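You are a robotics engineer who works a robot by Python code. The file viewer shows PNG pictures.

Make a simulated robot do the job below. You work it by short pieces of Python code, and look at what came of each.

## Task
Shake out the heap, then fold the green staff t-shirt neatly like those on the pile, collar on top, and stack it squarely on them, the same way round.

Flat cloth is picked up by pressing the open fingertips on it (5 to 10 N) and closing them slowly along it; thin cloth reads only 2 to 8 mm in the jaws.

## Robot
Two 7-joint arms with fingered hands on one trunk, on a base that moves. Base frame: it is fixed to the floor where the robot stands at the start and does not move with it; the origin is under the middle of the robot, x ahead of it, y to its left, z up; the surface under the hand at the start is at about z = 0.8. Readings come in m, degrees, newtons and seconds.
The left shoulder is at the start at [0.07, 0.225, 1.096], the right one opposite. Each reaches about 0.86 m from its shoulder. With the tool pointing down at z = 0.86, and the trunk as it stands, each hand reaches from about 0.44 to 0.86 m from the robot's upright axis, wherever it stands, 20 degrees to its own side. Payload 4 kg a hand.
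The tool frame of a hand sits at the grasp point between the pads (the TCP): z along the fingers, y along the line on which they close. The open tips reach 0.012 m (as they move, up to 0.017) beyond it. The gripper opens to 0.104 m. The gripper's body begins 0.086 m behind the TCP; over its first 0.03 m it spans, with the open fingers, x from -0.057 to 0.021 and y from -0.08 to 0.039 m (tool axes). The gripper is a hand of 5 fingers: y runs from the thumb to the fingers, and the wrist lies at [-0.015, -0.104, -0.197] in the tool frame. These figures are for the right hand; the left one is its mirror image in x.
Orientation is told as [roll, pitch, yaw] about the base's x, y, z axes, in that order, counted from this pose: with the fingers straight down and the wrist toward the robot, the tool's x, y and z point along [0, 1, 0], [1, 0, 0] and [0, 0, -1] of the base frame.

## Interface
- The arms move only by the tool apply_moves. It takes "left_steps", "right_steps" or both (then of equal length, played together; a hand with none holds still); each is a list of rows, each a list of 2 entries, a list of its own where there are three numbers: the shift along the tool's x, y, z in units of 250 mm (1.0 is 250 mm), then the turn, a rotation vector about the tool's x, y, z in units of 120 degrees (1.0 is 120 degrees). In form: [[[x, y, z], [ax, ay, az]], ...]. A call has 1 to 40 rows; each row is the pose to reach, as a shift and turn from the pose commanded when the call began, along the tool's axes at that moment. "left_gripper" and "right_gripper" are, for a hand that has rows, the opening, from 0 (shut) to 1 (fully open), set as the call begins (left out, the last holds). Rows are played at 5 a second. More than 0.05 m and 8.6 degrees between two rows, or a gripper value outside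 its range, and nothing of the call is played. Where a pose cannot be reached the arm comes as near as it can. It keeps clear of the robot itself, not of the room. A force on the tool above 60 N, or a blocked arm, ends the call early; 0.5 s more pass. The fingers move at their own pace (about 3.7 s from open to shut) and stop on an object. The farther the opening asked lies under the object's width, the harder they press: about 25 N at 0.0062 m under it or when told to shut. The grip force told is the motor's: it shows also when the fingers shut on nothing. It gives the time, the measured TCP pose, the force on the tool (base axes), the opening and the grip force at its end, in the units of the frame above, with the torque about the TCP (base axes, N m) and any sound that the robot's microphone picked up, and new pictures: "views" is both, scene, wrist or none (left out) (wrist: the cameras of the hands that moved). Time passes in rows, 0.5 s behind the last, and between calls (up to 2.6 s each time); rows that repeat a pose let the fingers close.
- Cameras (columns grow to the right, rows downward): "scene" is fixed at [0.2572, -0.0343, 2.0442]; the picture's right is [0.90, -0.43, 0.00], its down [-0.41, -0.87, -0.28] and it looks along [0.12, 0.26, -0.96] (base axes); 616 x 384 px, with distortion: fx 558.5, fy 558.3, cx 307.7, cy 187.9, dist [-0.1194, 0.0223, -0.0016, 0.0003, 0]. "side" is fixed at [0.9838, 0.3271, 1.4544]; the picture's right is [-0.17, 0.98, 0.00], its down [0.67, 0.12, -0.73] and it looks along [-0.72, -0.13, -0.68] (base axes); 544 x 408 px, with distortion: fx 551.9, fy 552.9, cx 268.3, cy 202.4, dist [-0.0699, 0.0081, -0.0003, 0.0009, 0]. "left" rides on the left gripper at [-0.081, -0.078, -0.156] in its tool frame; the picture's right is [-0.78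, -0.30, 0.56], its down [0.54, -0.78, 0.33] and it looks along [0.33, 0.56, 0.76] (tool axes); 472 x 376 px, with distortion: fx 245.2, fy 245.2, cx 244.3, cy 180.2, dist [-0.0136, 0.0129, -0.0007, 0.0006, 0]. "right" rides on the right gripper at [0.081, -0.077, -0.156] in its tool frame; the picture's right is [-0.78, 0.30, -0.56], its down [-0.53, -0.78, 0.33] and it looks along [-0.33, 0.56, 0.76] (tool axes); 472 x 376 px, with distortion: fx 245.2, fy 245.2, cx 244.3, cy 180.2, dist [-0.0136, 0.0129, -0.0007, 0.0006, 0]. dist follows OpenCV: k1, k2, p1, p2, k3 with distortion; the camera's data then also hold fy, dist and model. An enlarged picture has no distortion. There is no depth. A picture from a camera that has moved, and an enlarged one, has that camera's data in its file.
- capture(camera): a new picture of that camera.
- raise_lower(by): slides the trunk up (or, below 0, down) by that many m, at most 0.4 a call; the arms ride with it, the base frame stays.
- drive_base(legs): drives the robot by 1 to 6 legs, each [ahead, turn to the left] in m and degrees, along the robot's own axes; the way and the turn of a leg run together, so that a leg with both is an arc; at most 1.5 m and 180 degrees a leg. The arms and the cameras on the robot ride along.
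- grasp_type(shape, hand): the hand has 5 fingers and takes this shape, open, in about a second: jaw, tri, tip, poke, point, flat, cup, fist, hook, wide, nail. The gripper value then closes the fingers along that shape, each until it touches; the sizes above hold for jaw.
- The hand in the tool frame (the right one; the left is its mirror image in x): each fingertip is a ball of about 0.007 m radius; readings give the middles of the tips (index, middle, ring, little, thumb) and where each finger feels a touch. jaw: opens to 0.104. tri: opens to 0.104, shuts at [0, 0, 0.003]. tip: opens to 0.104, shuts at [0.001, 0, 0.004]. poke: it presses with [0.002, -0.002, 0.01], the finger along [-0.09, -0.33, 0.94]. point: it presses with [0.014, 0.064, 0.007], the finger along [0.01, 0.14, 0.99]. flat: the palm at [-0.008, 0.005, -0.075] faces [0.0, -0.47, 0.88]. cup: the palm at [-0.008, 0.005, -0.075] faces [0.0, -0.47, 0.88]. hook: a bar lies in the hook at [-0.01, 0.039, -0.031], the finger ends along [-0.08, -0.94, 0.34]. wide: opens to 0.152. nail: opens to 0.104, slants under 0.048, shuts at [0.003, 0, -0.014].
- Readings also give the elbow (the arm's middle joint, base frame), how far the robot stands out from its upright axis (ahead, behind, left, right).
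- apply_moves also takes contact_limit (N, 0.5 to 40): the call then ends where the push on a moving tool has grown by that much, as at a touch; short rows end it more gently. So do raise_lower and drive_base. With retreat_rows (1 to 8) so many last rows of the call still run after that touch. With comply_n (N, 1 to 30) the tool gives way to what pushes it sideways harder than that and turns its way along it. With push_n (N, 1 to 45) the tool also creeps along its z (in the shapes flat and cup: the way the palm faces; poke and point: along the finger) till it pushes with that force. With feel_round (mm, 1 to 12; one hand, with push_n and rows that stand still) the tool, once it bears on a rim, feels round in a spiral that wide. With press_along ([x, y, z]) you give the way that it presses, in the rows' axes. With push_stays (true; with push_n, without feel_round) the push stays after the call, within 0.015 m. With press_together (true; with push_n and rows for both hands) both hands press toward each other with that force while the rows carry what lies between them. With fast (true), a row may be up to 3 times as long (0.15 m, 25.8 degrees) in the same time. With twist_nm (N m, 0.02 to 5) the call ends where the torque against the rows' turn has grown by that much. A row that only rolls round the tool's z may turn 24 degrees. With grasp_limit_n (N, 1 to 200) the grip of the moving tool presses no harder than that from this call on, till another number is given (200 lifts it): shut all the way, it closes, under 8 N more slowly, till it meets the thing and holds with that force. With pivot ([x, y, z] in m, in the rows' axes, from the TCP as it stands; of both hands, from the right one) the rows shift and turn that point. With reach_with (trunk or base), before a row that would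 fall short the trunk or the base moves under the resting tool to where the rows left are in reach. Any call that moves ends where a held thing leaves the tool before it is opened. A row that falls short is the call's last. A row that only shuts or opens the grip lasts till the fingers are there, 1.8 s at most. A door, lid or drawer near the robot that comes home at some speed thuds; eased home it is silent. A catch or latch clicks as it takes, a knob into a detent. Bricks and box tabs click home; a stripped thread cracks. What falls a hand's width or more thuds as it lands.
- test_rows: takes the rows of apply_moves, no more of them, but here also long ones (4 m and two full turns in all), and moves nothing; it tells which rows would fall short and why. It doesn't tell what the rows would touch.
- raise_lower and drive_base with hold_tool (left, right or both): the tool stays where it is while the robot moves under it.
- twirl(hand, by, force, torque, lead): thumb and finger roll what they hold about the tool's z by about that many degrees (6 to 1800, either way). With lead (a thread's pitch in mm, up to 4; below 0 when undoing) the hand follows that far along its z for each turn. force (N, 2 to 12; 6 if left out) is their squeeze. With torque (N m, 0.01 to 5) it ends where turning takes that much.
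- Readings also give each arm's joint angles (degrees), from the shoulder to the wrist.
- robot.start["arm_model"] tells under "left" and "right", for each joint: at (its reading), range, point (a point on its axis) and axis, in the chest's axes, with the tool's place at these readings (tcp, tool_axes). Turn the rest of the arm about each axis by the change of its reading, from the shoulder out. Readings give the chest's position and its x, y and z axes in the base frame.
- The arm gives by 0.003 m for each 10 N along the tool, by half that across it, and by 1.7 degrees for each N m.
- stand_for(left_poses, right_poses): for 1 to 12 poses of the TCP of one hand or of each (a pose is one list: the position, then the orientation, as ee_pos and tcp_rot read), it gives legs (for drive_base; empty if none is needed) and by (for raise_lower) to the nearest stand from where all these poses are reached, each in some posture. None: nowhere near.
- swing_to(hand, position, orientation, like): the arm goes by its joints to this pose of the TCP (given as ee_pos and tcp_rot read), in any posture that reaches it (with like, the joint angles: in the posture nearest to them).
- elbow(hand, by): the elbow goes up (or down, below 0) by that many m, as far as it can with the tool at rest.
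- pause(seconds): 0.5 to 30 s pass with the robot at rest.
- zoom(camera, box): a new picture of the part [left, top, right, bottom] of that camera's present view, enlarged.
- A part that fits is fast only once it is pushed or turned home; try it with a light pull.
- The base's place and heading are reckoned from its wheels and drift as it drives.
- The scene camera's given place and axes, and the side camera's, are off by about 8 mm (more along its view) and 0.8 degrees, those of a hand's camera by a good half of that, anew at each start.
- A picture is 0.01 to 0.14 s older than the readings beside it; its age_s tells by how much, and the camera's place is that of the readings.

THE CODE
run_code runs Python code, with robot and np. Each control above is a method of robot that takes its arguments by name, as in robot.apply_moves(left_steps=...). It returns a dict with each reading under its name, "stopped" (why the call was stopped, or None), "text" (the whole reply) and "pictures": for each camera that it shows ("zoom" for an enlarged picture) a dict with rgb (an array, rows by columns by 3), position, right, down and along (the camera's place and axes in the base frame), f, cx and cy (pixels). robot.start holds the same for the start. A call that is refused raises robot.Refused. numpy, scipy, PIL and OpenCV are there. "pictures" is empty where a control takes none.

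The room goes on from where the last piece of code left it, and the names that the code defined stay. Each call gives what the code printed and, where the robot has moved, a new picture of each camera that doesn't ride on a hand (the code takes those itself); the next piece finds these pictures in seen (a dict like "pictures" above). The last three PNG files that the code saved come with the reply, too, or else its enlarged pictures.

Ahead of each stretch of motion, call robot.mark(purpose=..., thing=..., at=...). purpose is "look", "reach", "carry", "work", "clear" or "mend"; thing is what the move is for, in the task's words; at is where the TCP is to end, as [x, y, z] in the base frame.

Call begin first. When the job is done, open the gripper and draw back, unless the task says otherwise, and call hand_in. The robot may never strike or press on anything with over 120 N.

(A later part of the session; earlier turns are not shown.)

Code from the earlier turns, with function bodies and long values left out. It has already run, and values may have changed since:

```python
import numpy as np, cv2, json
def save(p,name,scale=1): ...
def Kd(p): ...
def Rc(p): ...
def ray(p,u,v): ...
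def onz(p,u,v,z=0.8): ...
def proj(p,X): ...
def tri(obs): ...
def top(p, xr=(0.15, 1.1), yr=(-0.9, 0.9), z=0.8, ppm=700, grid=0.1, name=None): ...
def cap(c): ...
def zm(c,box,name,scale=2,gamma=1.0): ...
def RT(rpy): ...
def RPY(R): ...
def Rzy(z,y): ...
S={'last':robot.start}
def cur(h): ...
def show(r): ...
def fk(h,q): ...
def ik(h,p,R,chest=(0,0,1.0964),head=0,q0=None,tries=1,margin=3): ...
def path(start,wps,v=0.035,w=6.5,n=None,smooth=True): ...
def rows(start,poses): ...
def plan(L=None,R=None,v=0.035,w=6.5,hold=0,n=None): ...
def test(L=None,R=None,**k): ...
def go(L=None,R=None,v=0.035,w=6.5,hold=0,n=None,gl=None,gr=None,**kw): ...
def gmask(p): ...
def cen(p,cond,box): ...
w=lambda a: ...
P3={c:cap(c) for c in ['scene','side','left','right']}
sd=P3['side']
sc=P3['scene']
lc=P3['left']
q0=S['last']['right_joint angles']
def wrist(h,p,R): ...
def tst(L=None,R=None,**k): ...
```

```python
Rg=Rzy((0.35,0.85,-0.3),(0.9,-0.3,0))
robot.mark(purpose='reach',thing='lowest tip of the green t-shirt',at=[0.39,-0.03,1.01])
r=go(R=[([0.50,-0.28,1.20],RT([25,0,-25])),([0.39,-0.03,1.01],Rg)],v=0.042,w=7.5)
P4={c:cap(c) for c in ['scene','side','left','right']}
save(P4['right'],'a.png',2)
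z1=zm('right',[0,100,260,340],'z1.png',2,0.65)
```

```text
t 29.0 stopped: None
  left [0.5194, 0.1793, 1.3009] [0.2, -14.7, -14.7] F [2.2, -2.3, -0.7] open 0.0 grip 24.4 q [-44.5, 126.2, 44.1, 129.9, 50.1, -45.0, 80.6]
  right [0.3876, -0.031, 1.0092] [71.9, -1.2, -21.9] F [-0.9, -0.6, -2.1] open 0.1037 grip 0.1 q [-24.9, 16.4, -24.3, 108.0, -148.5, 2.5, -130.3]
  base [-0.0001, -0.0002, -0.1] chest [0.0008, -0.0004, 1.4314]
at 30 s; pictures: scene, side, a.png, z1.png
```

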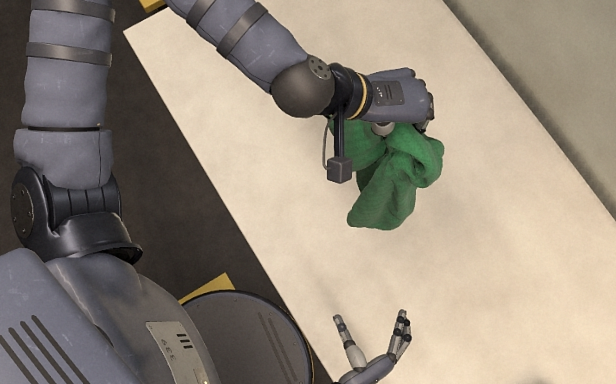

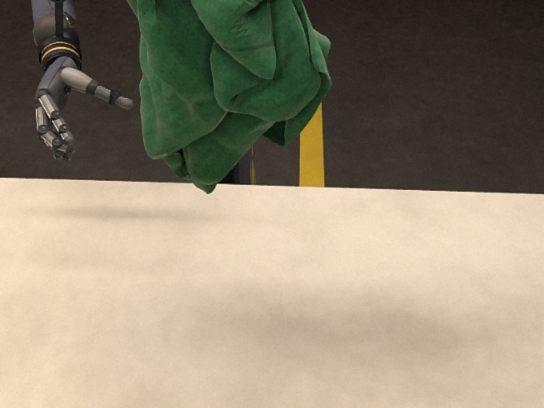

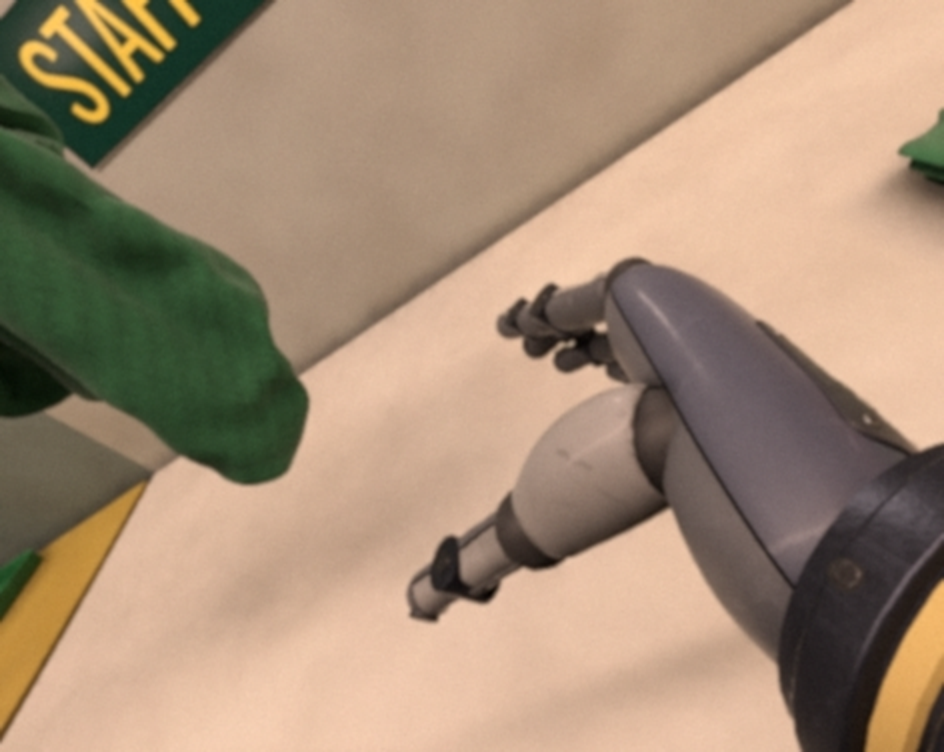

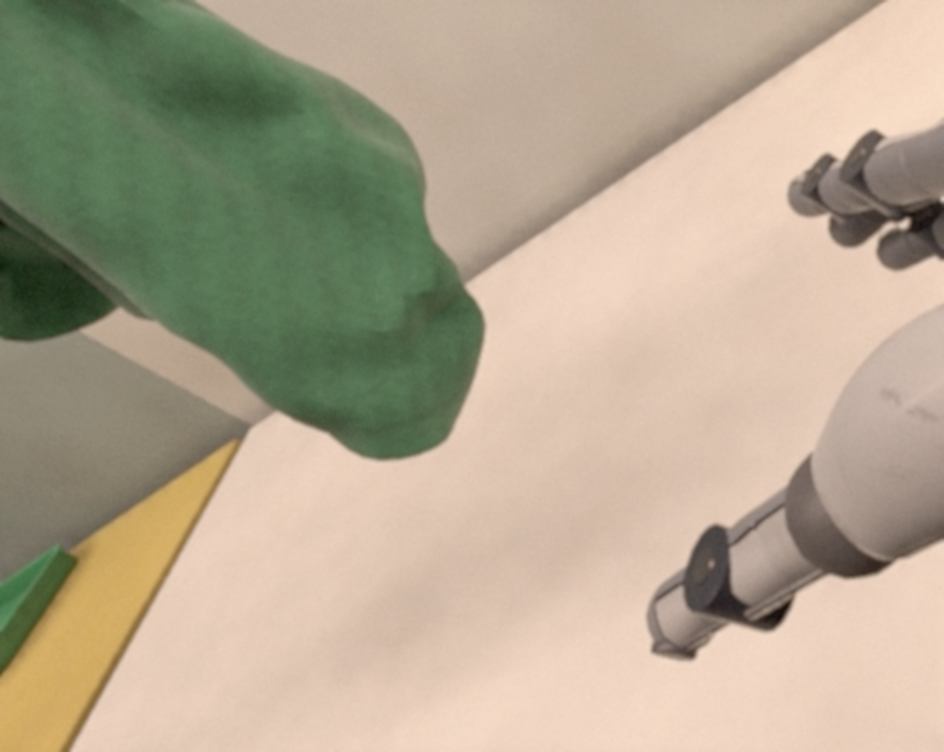

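```python
P4={c:cap(c) for c in ['scene','side','left','right']}
def hull(Ps,xr,yr,zr,d=0.005,occ={}):
    xs=np.arange(*xr,d);ys=np.arange(*yr,d);zs=np.arange(*zr,d)
    G=np.stack(np.meshgrid(xs,ys,zs,indexing='ij'),-1).reshape(-1,3); ok=np.ones(len(G),bool)
    for p in Ps:
        m=cv2.dilate(cv2.morphologyEx(gmask(p).astype(np.uint8),cv2.MORPH_CLOSE,np.ones((5,5))),np.ones((5,5))); uv=np.round(proj(p,G)).astype(int)
        ins=(uv[:,0]>=0)&(uv[:,0]<m.shape[1])&(uv[:,1]>=0)&(uv[:,1]<m.shape[0])
        v=np.ones(len(G),bool); v[ins]=m[uv[ins,1],uv[ins,0]]>0; ok&=v
    return G[ok]
H=hull([P4[c] for c in ['scene','side','right','left']],(0.35,0.62),(0.03,0.25),(0.88,1.06))
for z in np.unique(H[:,2])[::2]:
    h=H[abs(H[:,2]-z)<1e-4]; print(round(z,3),len(h),h[:,:2].min(0).round(3),h[:,:2].max(0).round(3),h[:,:2].mean(0).round(3))
print(tri([(P4['side'],209,190),(P4['right'],130,238),(P4['scene'],349,220)]))
print(tri([(P4['side'],178,175),(P4['right'],152,205),(P4['scene'],385,229)]))
z1=zm('side',[135,110,255,200],'z1.png',2,0.6)
z3=zm('scene',[335,165,425,240],'z3.png',2,0.7)
save(P4['left'],'a.png',2)
```

```text
0.98 2 [0.475 0.155] [0.48  0.155] [0.478 0.155]
0.99 34 [0.46  0.135] [0.49 0.16] [0.474 0.149]
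1.0 81 [0.445 0.12 ] [0.505 0.165] [0.474 0.143]
1.01 123 [0.44  0.105] [0.515 0.18 ] [0.477 0.141]
1.02 171 [0.435 0.105] [0.525 0.19 ] [0.481 0.143]
1.03 222 [0.435 0.1  ] [0.535 0.195] [0.487 0.146]
1.04 270 [0.435 0.095] [0.545 0.2  ] [0.492 0.148]
1.05 324 [0.435 0.09 ] [0.555 0.205] [0.496 0.15 ]
1.06 384 [0.435 0.09 ] [0.565 0.21 ] [0.501 0.151]
(array([0.45297121, 0.15618965, 0.98309781]), [np.float64(0.013718507022035736), np.float64(0.014569002326540683), np.float64(0.01657404964107251)])
(array([0.48358656, 0.11324194, 1.00830208]), [np.float64(0.009595033944691033), np.float64(0.0017313853252484144), np.float64(0.00815067538093138)])
at 30 s; pictures: z1.png, z3.png, a.png
```

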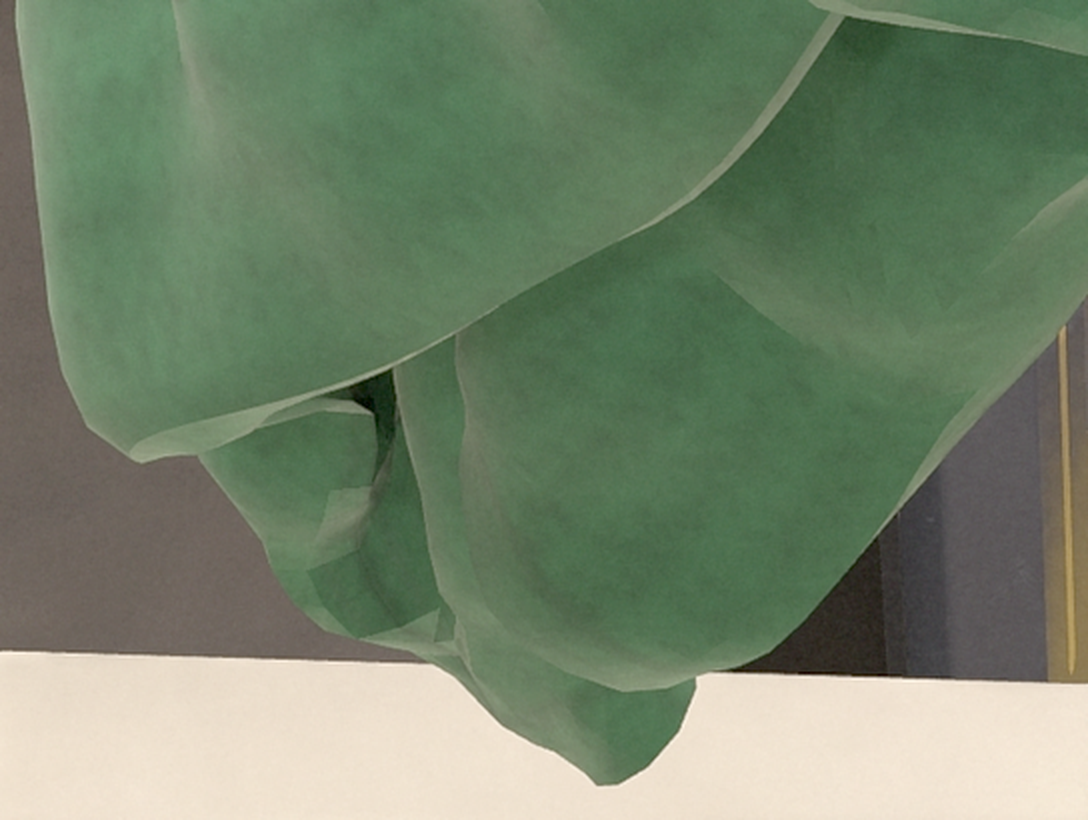

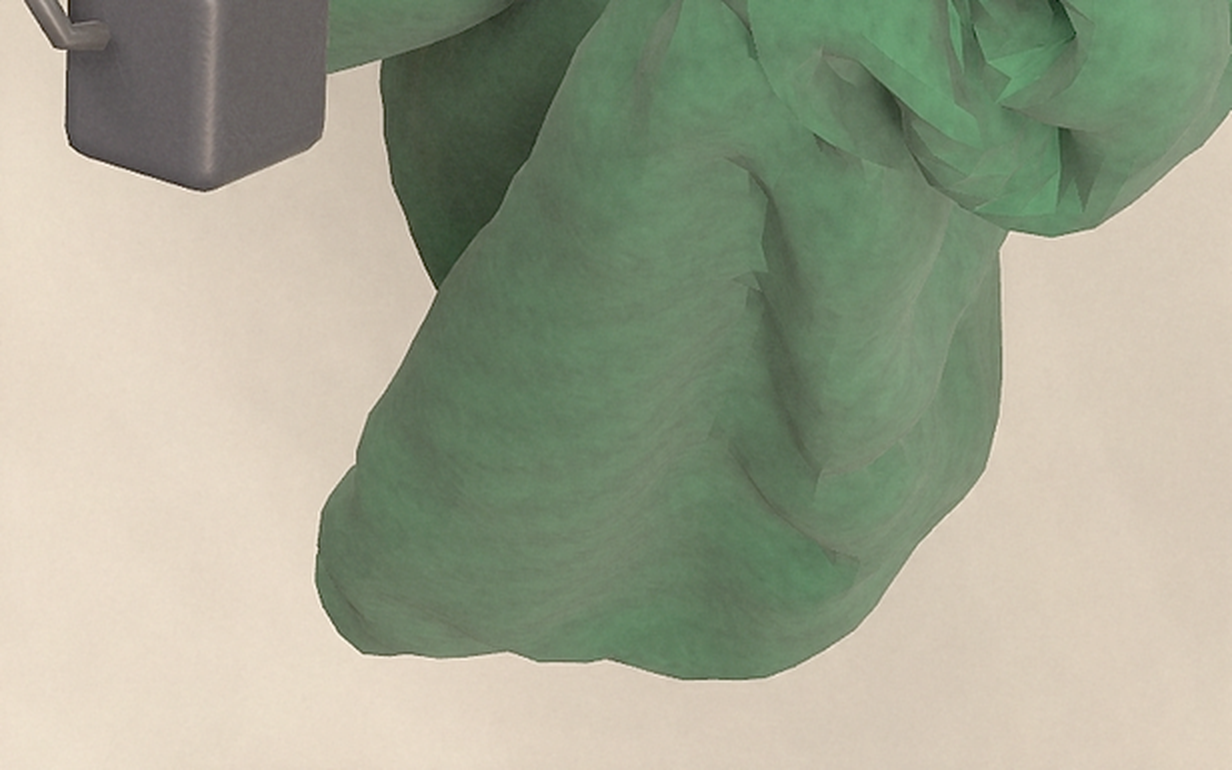

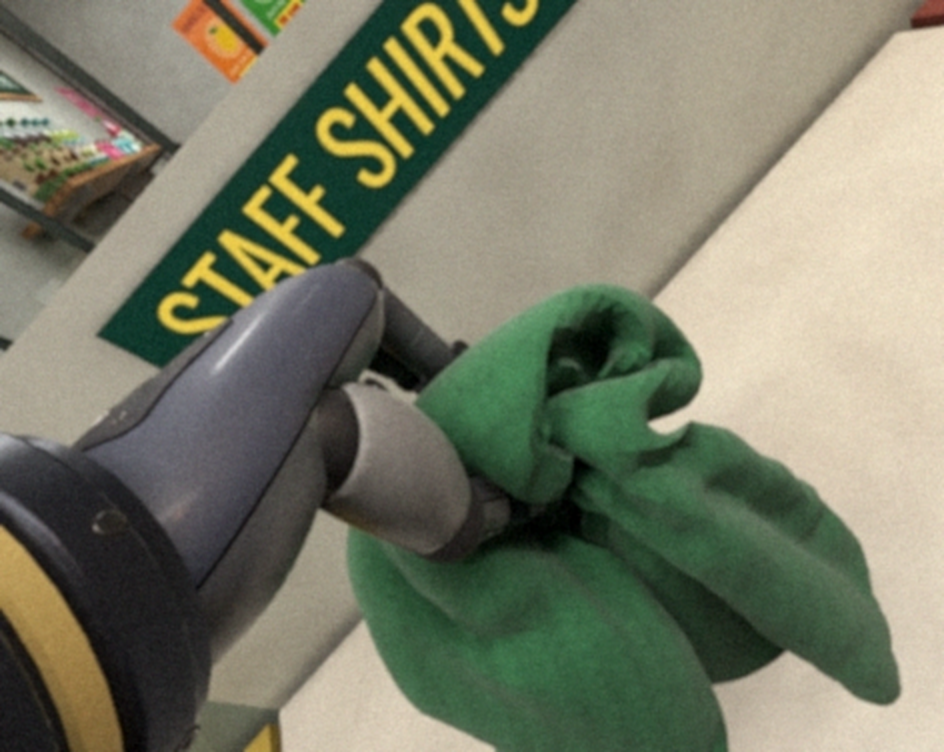

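```python
tgt=np.array([0.480,0.147,1.012])
Rg=Rzy((0.3,0.9,-0.25),(0.9,-0.3,0))
robot.mark(purpose='reach',thing='lowest tip of the green t-shirt',at=tgt.tolist())
W=[(tgt-Rg[:,2]*0.07,Rg),(tgt,Rg)]
print(tst(R=W))
r=go(R=W,v=0.028)
P5={c:cap(c) for c in ['scene','side','left','right']}
save(P5['right'],'a.png',2)
```

```text
right hand would fall short: row 6 (row 6: the arm would meet the robot's body; short by 0.006 m and 0.0 degrees; another posture of the arm reaches the last pose; with reach_with the robot looks for a place from which the rows are in reach)
t 32.1 stopped: None
  left [0.5188, 0.1793, 1.3013] [0.2, -14.8, -14.7] F [1.1, -0.1, 0.5] open 0.0 grip 24.7 q [-44.4, 126.2, 44.1, 129.8, 50.2, -45.0, 80.5]
  right [0.4782, 0.1423, 1.0141] [75.0, 0.2, -18.7] F [-0.8, -2.3, -2.0] open 0.1037 grip 0.0 q [-5.9, -8.9, -29.2, 84.0, -158.3, 6.3, -132.0]
  base [-0.0001, -0.0002, -0.1] chest [0.0001, -0.0003, 1.431]
at 32 s; pictures: scene, side, a.png
```

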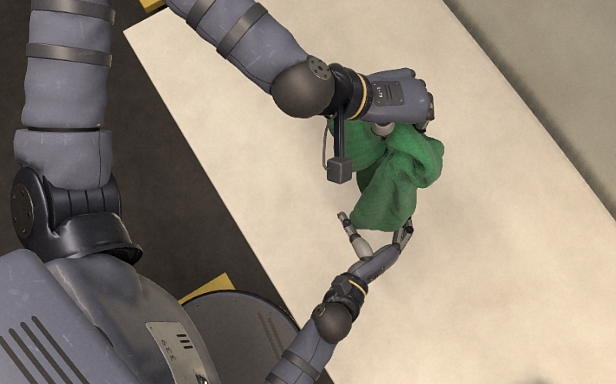

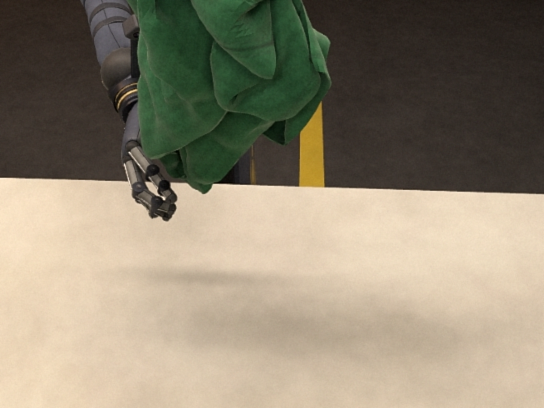

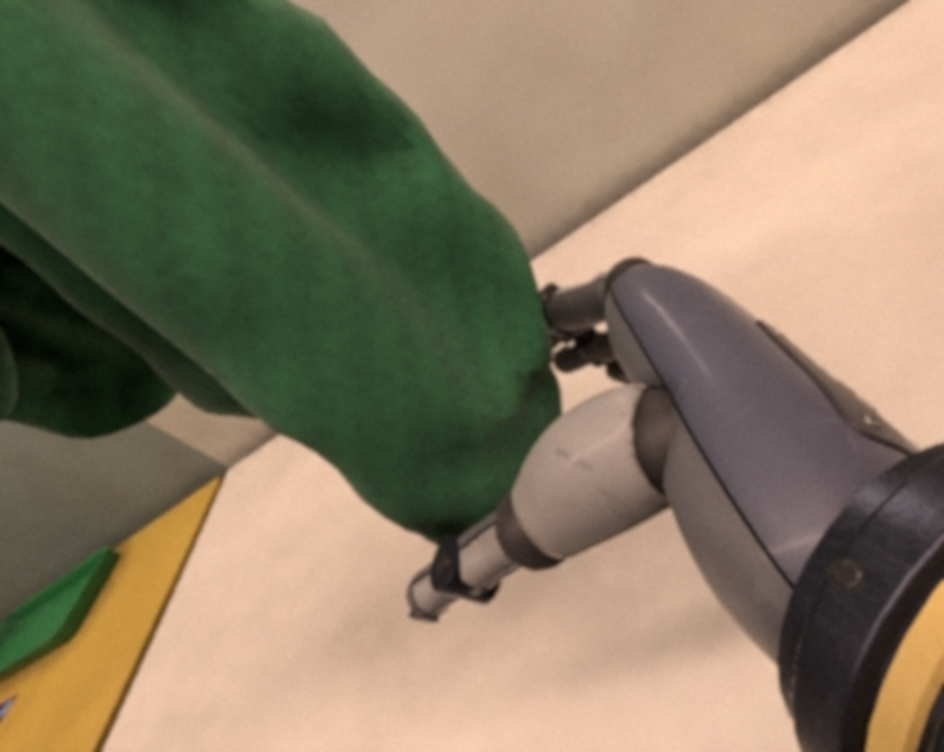

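```python
def tips(r,h): return np.array(r[h+'_fingertips'])
def grip(gl=None,gr=None,n=17,**kw):
    a={}
    z=[[[0,0,0],[0,0,0]]]*n
    if gl is not None: a['left_steps']=z; a['left_gripper']=gl
    if gr is not None: a['right_steps']=z; a['right_gripper']=gr
    r=robot.apply_moves(**a,**kw); show(r)
    for h in ['left','right']:
        if h+'_steps' in a: print(h,tips(r,h).tolist(),[ (k,r[k]) for k in r if 'touch' in k and k.startswith(h)])
    return r
r=grip(gr=0.0,n=18)
P5={c:cap(c) for c in ['scene','side','left','right']}
save(P5['right'],'a.png',2)
z1=zm('side',[100,110,260,230],'z1.png',2,0.6)
```

```text
t 41.2 stopped: None
  left [0.519, 0.18, 1.301] [0.1, -14.8, -14.7] F [1.1, -0.5, 0.2] open 0.0 grip 25.0 q [-44.4, 126.2, 44.1, 129.8, 50.2, -45.0, 80.5]
  right [0.4784, 0.1427, 1.014] [75.0, 0.2, -18.7] F [-0.9, -2.1, -1.9] open 0.0 grip 25.3 q [-5.9, -9.0, -29.2, 84.1, -158.3, 6.4, -132.0]
  base [-0.0001, -0.0002, -0.1] chest [0.0004, 0.0003, 1.431]
right [[0.0069, 0.0018, 0.0046], [-0.0076, 0.0031, 0.0048], [-0.0273, 0.0002, -0.0004], [-0.043, 0.0023, -0.0117], [0.0009, -0.0112, 0.0037]] []
at 42 s; pictures: scene, side, a.png, z1.png
```

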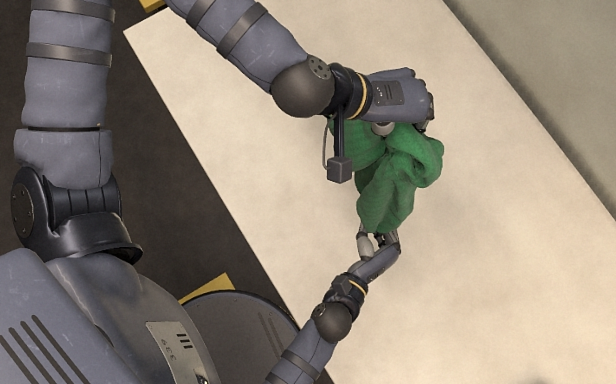

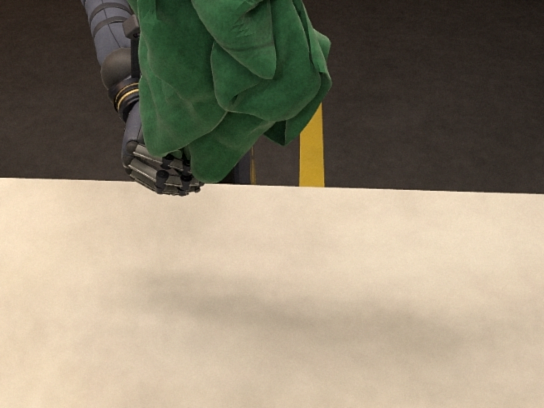

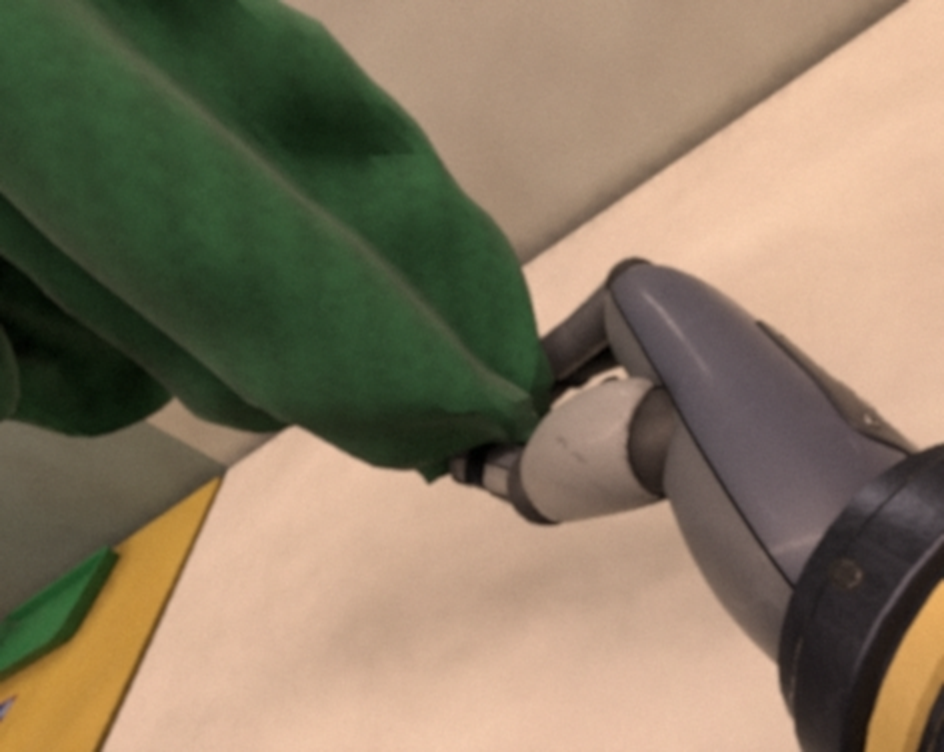

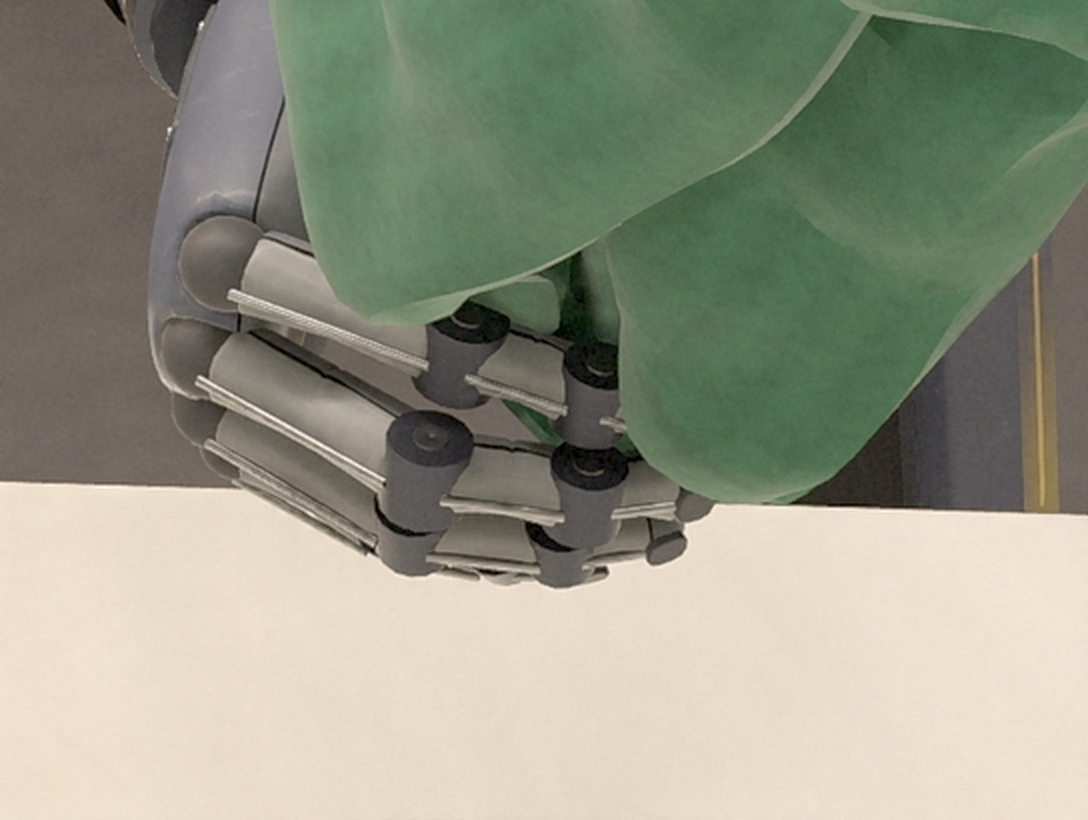

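```python
def tst2(seqL,seqR,v=0.04,w=7):
    a={}
    PL=[];PR=[]
    sl,sr=cur('left'),cur('right')
    for L,R in zip(seqL,seqR):
        n=max(len(path(sl,L,v,w)),len(path(sr,R,v,w)))
        pl=path(sl,L,v,w,n);pr=path(sr,R,v,w,n);PL+=pl;PR+=pr;sl=pl[-1];sr=pr[-1]
    k=max(1,int(np.ceil(len(PL)/40)))
    PL=PL[::-1][::k][::-1];PR=PR[::-1][::k][::-1]
    t=robot.test_rows(left_steps=rows(cur('left'),PL),right_steps=rows(cur('right'),PR))['text']
    return len(PL),'\n'.join(l for l in t.split('\n') if 'fingertips' not in l)
for rp1,rp2 in [((50,-10,-15),(40,-25,-5)),((60,-10,-25),(60,-25,-15)),((35,-10,-5),(15,-35,15))]:
    R1=[([0.50,0.05,1.08],None),([0.53,0.0,1.26],RT(rp1))]; L1=[([0.53,0.28,1.26],RT([0,-15,-15]))]
    R2=[([0.55,0.10,1.60],RT(rp2))]; L2=[([0.50,0.42,1.25],RT([-10,-15,-15]))]
    print(rp1,rp2,tst2([L1,L2],[R1,R2]))
    q=S['last']['right_joint angles']
    for p,R in path(cur('right'),R1+R2,0.08,12): e,q=ik('right',p,R,chest=(0,0,1.43),q0=q)
    print(e,q.round(0))
```

```text
(50, -10, -15) (40, -25, -5) (17, "right hand would fall short: row 7, 8, 9, 10, 11, 12, 13, 14, 15, 16, 17 (row 7: the arm would meet the robot's body; short by 0.039 m and 5.0 degrees; another posture of the arm reaches the last pose; with reach_with the robot looks for a place from which the rows are in reach)")
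2.0447880257500818e-05 [  93.    5.  -44.   98. -142.   90. -100.]
(60, -10, -25) (60, -25, -15) (17, "right hand would fall short: row 6, 7, 8, 9, 10, 11, 12, 13, 14, 15, 16, 17 (row 6: the arm would meet the robot's body; short by 0.017 m and 2.0 degrees; another posture of the arm reaches the last pose; with reach_with the robot looks for a place from which the rows are in reach)")
2.3477351729164026e-05 [ 112.   23.  -77.  107. -139.   63.  -56.]
(35, -10, -5) (15, -35, 15) (18, 'right hand would fall short: row 7, 8, 9 (row 7: joint 5 at its end (1 is at the shoulder); short by 0.021 m and 4.0 degrees; another posture of the arm reaches the last pose; with reach_with the robot looks for a place from which the rows are in reach)')
2.0999499939016502e-05 [  89.   -3.  -36.   96. -151.   95. -132.]
at 45 s; pictures: scene, side
```

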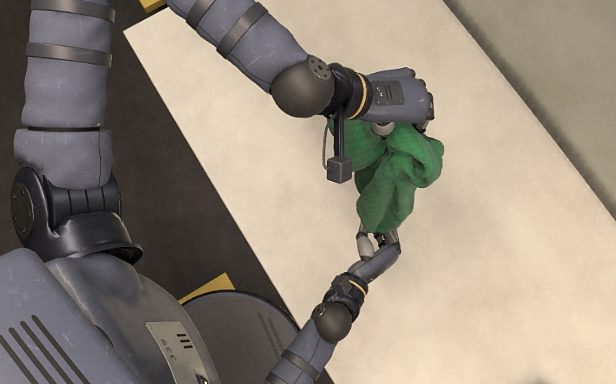

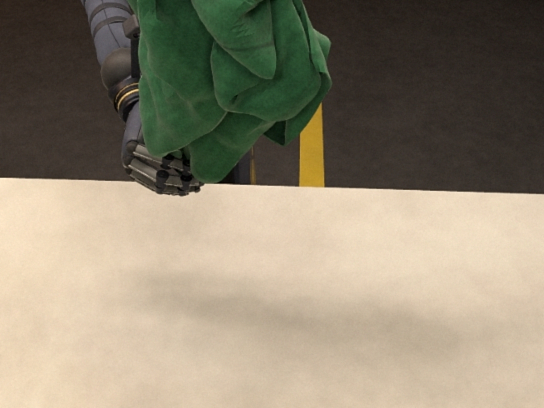

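```python
import time
print(S['last']['right_elbow'])
L1=[([0.55,0.25,1.26],RT([0,-15,-15]))]; L2=[([0.50,0.42,1.25],RT([-10,-15,-15]))]
t0=time.time()
for mid,rpm in [([0.52,0.05,1.08],(45,0,-15)),([0.56,0.06,1.08],(55,-5,-10)),([0.56,0.06,1.08],(75,-5,-19)),([0.56,0.06,1.08],(55,10,-5))]:
  for rp1,rp2 in [((30,0,-10),(30,-25,0)),((45,0,10),(35,-25,15)),((20,-10,10),(15,-35,15)),((70,-5,-10),(60,-20,-10))]:
    R1=[(mid,RT(rpm)),([0.58,-0.02,1.26],RT(rp1))]
    R2=[([0.57,0.10,1.60],RT(rp2))]
    print(mid,rpm,rp1,rp2,tst2([L1,L2],[R1,R2])[1][:150])
print(time.time()-t0)
```

```text
[0.054, -0.164, 1.107]
[0.52, 0.05, 1.08] (45, 0, -15) (30, 0, -10) (30, -25, 0) right hand would fall short: row 1, 2, 3, 4, 5, 6, 7, 8, 9, 10, 11, 12, 13, 14, 15, 16, 17, 18, 19, 20 (row 1: the arm would meet the robot's body; sh
[0.52, 0.05, 1.08] (45, 0, -15) (45, 0, 10) (35, -25, 15) right hand would fall short: row 1, 2, 3, 4, 5, 6 (row 1: the arm would meet the robot's body; short by 0.007 m and 2.0 degrees; another posture of th
[0.52, 0.05, 1.08] (45, 0, -15) (20, -10, 10) (15, -35, 15) right hand would fall short: row 1, 2, 3, 4, 5, 6, 7, 8, 9, 10, 11, 12, 13, 14, 15, 16, 17, 18, 19, 20 (row 1: the arm would meet the robot's body; sh
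[0.52, 0.05, 1.08] (45, 0, -15) (70, -5, -10) (60, -20, -10) right hand would fall short: row 1, 2, 3, 4, 5, 6 (row 1: the arm would meet the robot's body; short by 0.007 m and 2.0 degrees; another posture of th
[0.56, 0.06, 1.08] (55, -5, -10) (30, 0, -10) (30, -25, 0) every row is in reach
[0.56, 0.06, 1.08] (55, -5, -10) (45, 0, 10) (35, -25, 15) every row is in reach
[0.56, 0.06, 1.08] (55, -5, -10) (20, -10, 10) (15, -35, 15) every row is in reach
[0.56, 0.06, 1.08] (55, -5, -10) (70, -5, -10) (60, -20, -10) every row is in reach
[0.56, 0.06, 1.08] (75, -5, -19) (30, 0, -10) (30, -25, 0) every row is in reach
[0.56, 0.06, 1.08] (75, -5, -19) (45, 0, 10) (35, -25, 15) every row is in reach
[0.56, 0.06, 1.08] (75, -5, -19) (20, -10, 10) (15, -35, 15) every row is in reach
[0.56, 0.06, 1.08] (75, -5, -19) (70, -5, -10) (60, -20, -10) every row is in reach
[0.56, 0.06, 1.08] (55, 10, -5) (30, 0, -10) (30, -25, 0) every row is in reach
[0.56, 0.06, 1.08] (55, 10, -5) (45, 0, 10) (35, -25, 15) every row is in reach
[0.56, 0.06, 1.08] (55, 10, -5) (20, -10, 10) (15, -35, 15) every row is in reach
[0.56, 0.06, 1.08] (55, 10, -5) (70, -5, -10) (60, -20, -10) every row is in reach
40.46639633178711
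at 49 s; pictures: scene, side
```

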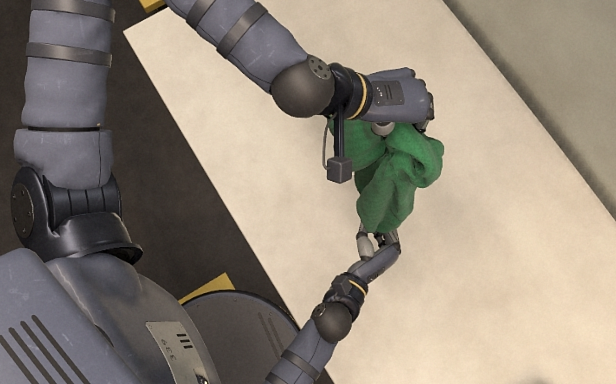

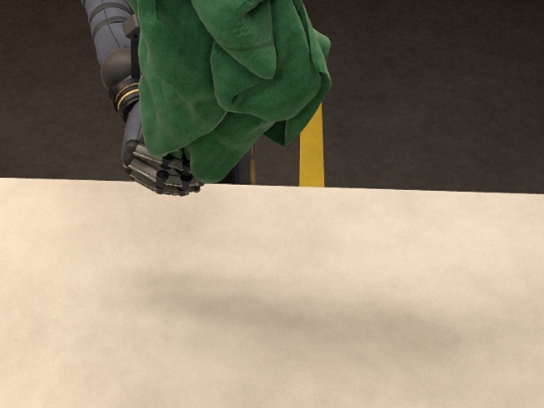

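```python
robot.mark(purpose='work',thing='green t-shirt, pass to the right hand',at=[0.58,-0.02,1.26])
r=go(L=[([0.55,0.25,1.26],RT([0,-15,-15]))],R=[([0.56,0.06,1.08],RT([55,-5,-10])),([0.58,-0.02,1.26],RT([30,0,-10]))],v=0.04,w=7)
save(cap('right'),'a.png',2)
```

```text
t 50.9 stopped: None
  left [0.5499, 0.2499, 1.2599] [-0.1, -15.1, -14.7] F [1.2, 0.0, 0.5] open 0.0 grip 25.1 q [-47.2, 118.1, 36.9, 122.1, 46.3, -34.1, 70.7]
  right [0.5797, -0.0198, 1.261] [30.4, -0.4, -9.6] F [-0.6, 0.5, -3.0] open 0.0 grip 25.1 q [47.3, 16.8, -36.6, 109.5, -151.3, 90.0, -111.4]
  base [-0.0001, -0.0002, -0.1] chest [0.0002, 0.0002, 1.4312]
at 51 s; pictures: scene, side, a.png
```

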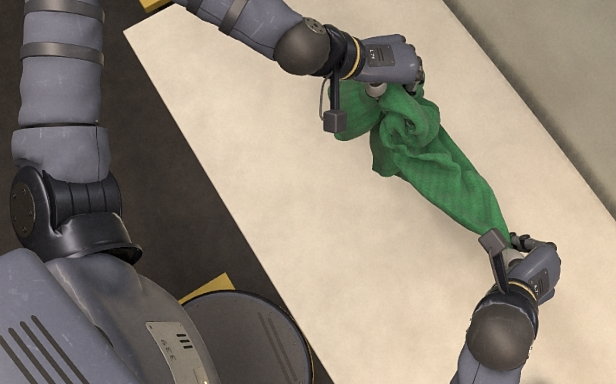

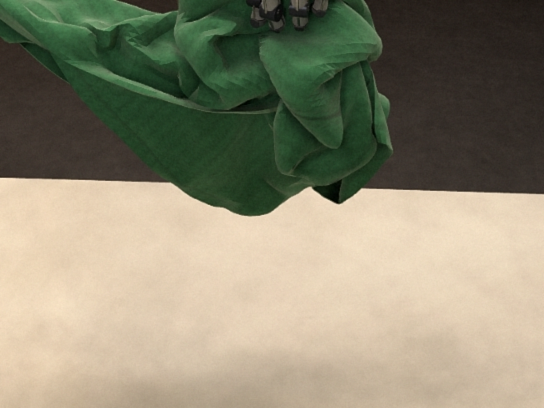

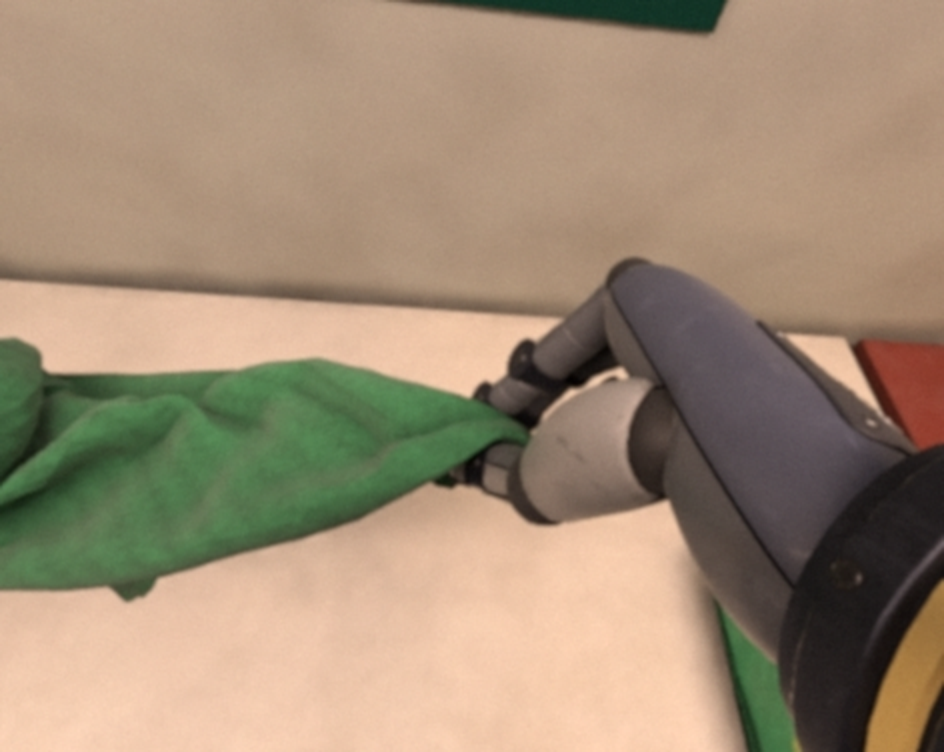

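```python
z1=zm('side',[0,0,290,220],'z1.png',2,0.6)
z2=zm('scene',[350,80,560,280],'z2.png',2,0.7)
z3=zm('side',[240,20,410,215],'z3.png',2,0.6)
```

```text
at 52 s; pictures: z1.png, z2.png, z3.png
```

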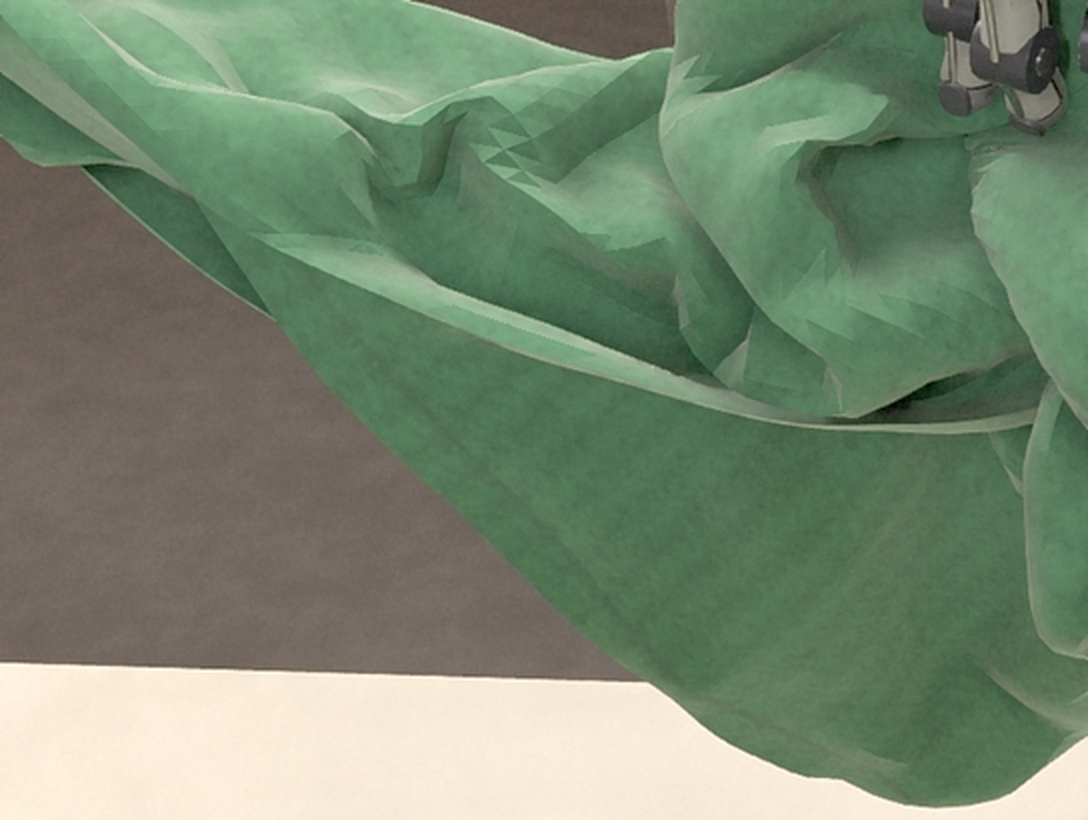

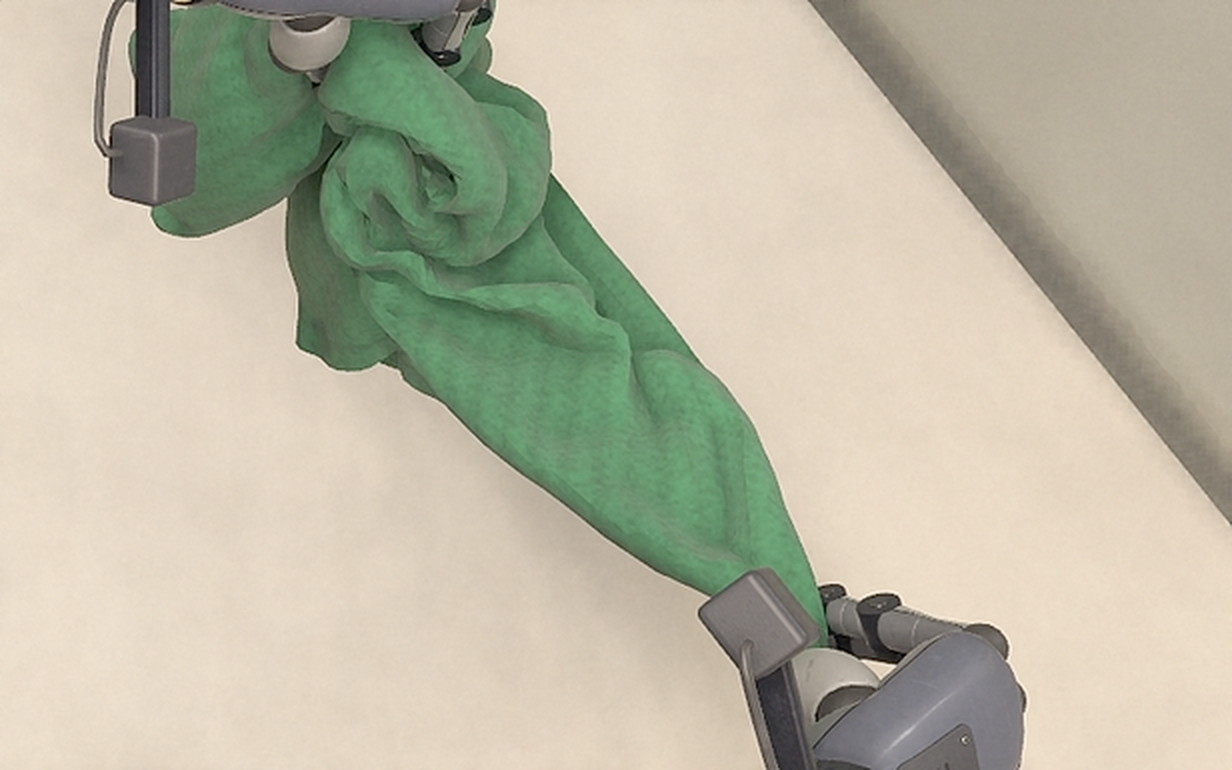

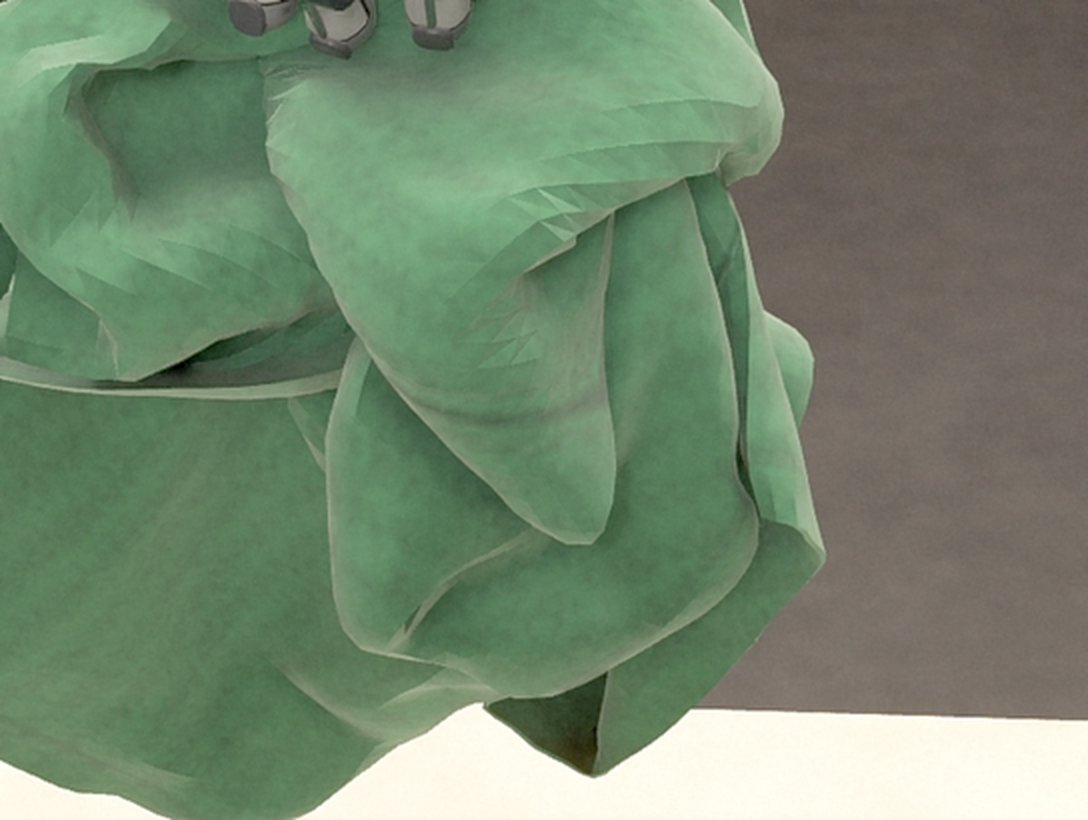

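```python
def go2(PL=None,PR=None,check=True,**kw):
    a={}
    if PL is not None and PR is not None:
        n=max(len(PL),len(PR)); PL=PL+[PL[-1]]*(n-len(PL)); PR=PR+[PR[-1]]*(n-len(PR))
    if PL is not None: a['left_steps']=rows(cur('left'),PL)
    if PR is not None: a['right_steps']=rows(cur('right'),PR)
    if check:
        t=robot.test_rows(**a)['text']
        if 'every row is in reach' not in t:
            print('NOT MOVED:',t[:700]); return None
    if 'gl' in kw: a['left_gripper']=kw.pop('gl')
    if 'gr' in kw: a['right_gripper']=kw.pop('gr')
    r=robot.apply_moves(**a,**kw); show(r); return r
sl,sr=cur('left'),cur('right')
PL=[sl]*8+path(sl,[([0.54,0.33,1.33],None),([0.48,0.50,1.30],RT([-35,-15,-10]))],n=16)
PR=[sr]*9+path(sr,[([0.58,0.0,1.48],RT([30,-15,-5])),([0.55,0.14,1.70],RT([30,-35,0]))],n=16)
robot.mark(purpose='work',thing='green t-shirt, let it fall open from the right hand',at=[0.55,0.14,1.70])
r=go2(PL,PR,gl=1.0)
P6={c:cap(c) for c in ['scene','side','left','right']}
save(P6['left'],'a.png',2);save(P6['right'],'b.png',2)
```

```text
t 59.1 stopped: None
  left [0.482, 0.5023, 1.3005] [-34.9, -15.2, -10.5] F [2.3, 1.2, 0.0] open 0.0968 grip 0.0 q [-12.6, 79.0, 24.9, 79.4, 130.4, -66.8, -25.3]
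  right [0.5517, 0.1425, 1.6996] [30.0, -34.8, -0.2] F [-1.2, -0.8, -4.5] open 0.0 grip 24.8 q [116.5, 1.9, -57.4, 77.9, -132.3, 79.9, -105.0]
  base [-0.0001, -0.0002, -0.1] chest [0.0001, 0.0009, 1.4319]
at 59 s; pictures: scene, side, a.png, b.png
```

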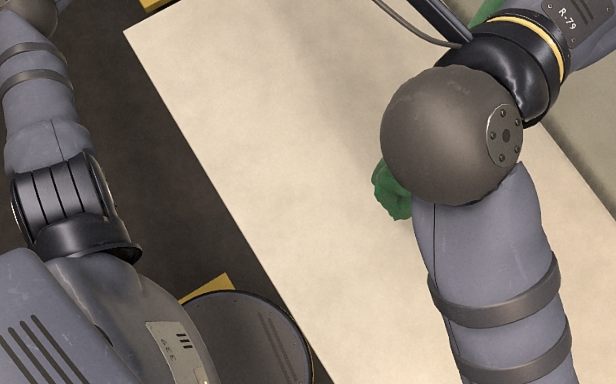

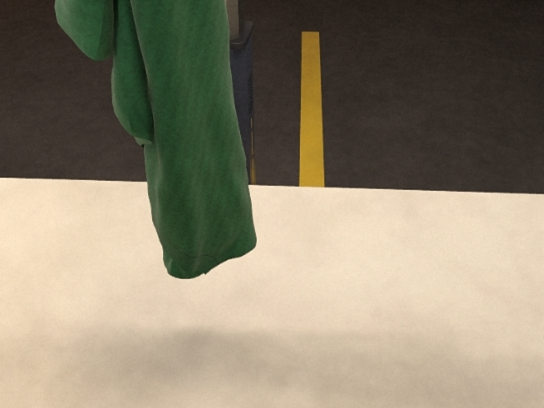

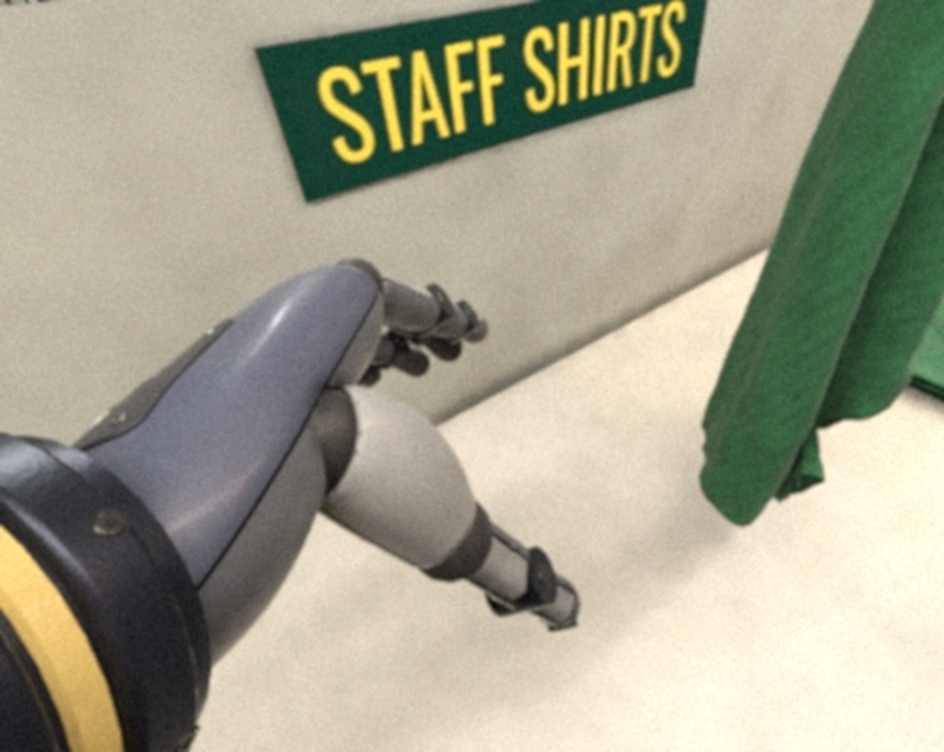

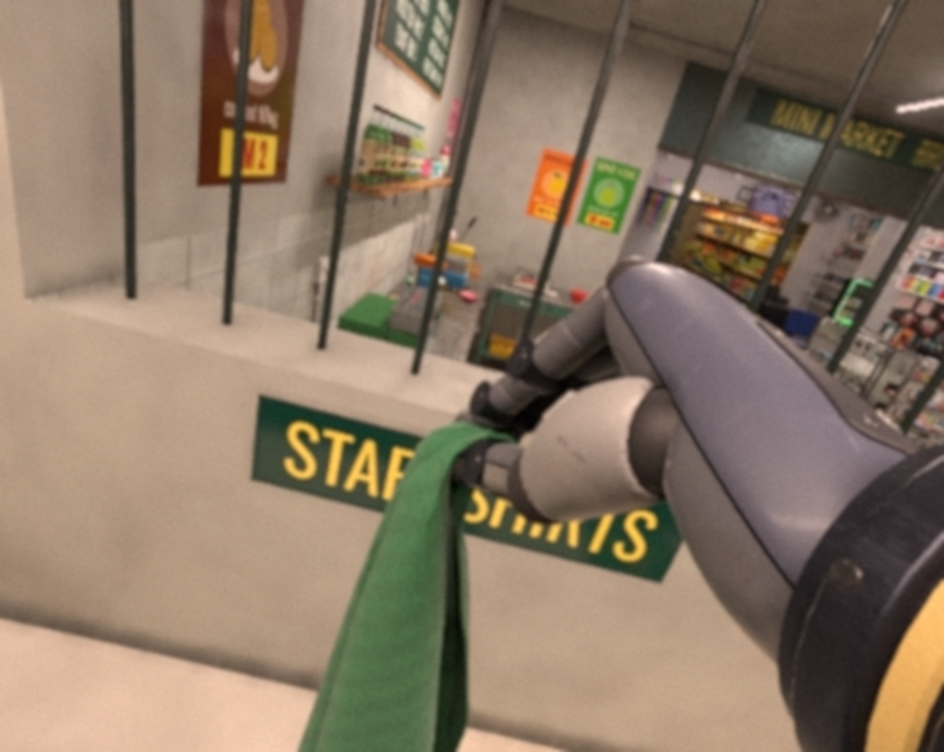

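```python
P6={c:cap(c) for c in ['scene','side','left','right']}
z1=zm('side',[40,0,300,195],'z1.png',2,0.6)
z2=zm('side',[120,170,280,290],'z2.png',2,0.6)
z3=zm('left',[300,100,472,280],'z3.png',2,0.6)
```

```text
at 63 s; pictures: z1.png, z2.png, z3.png
```

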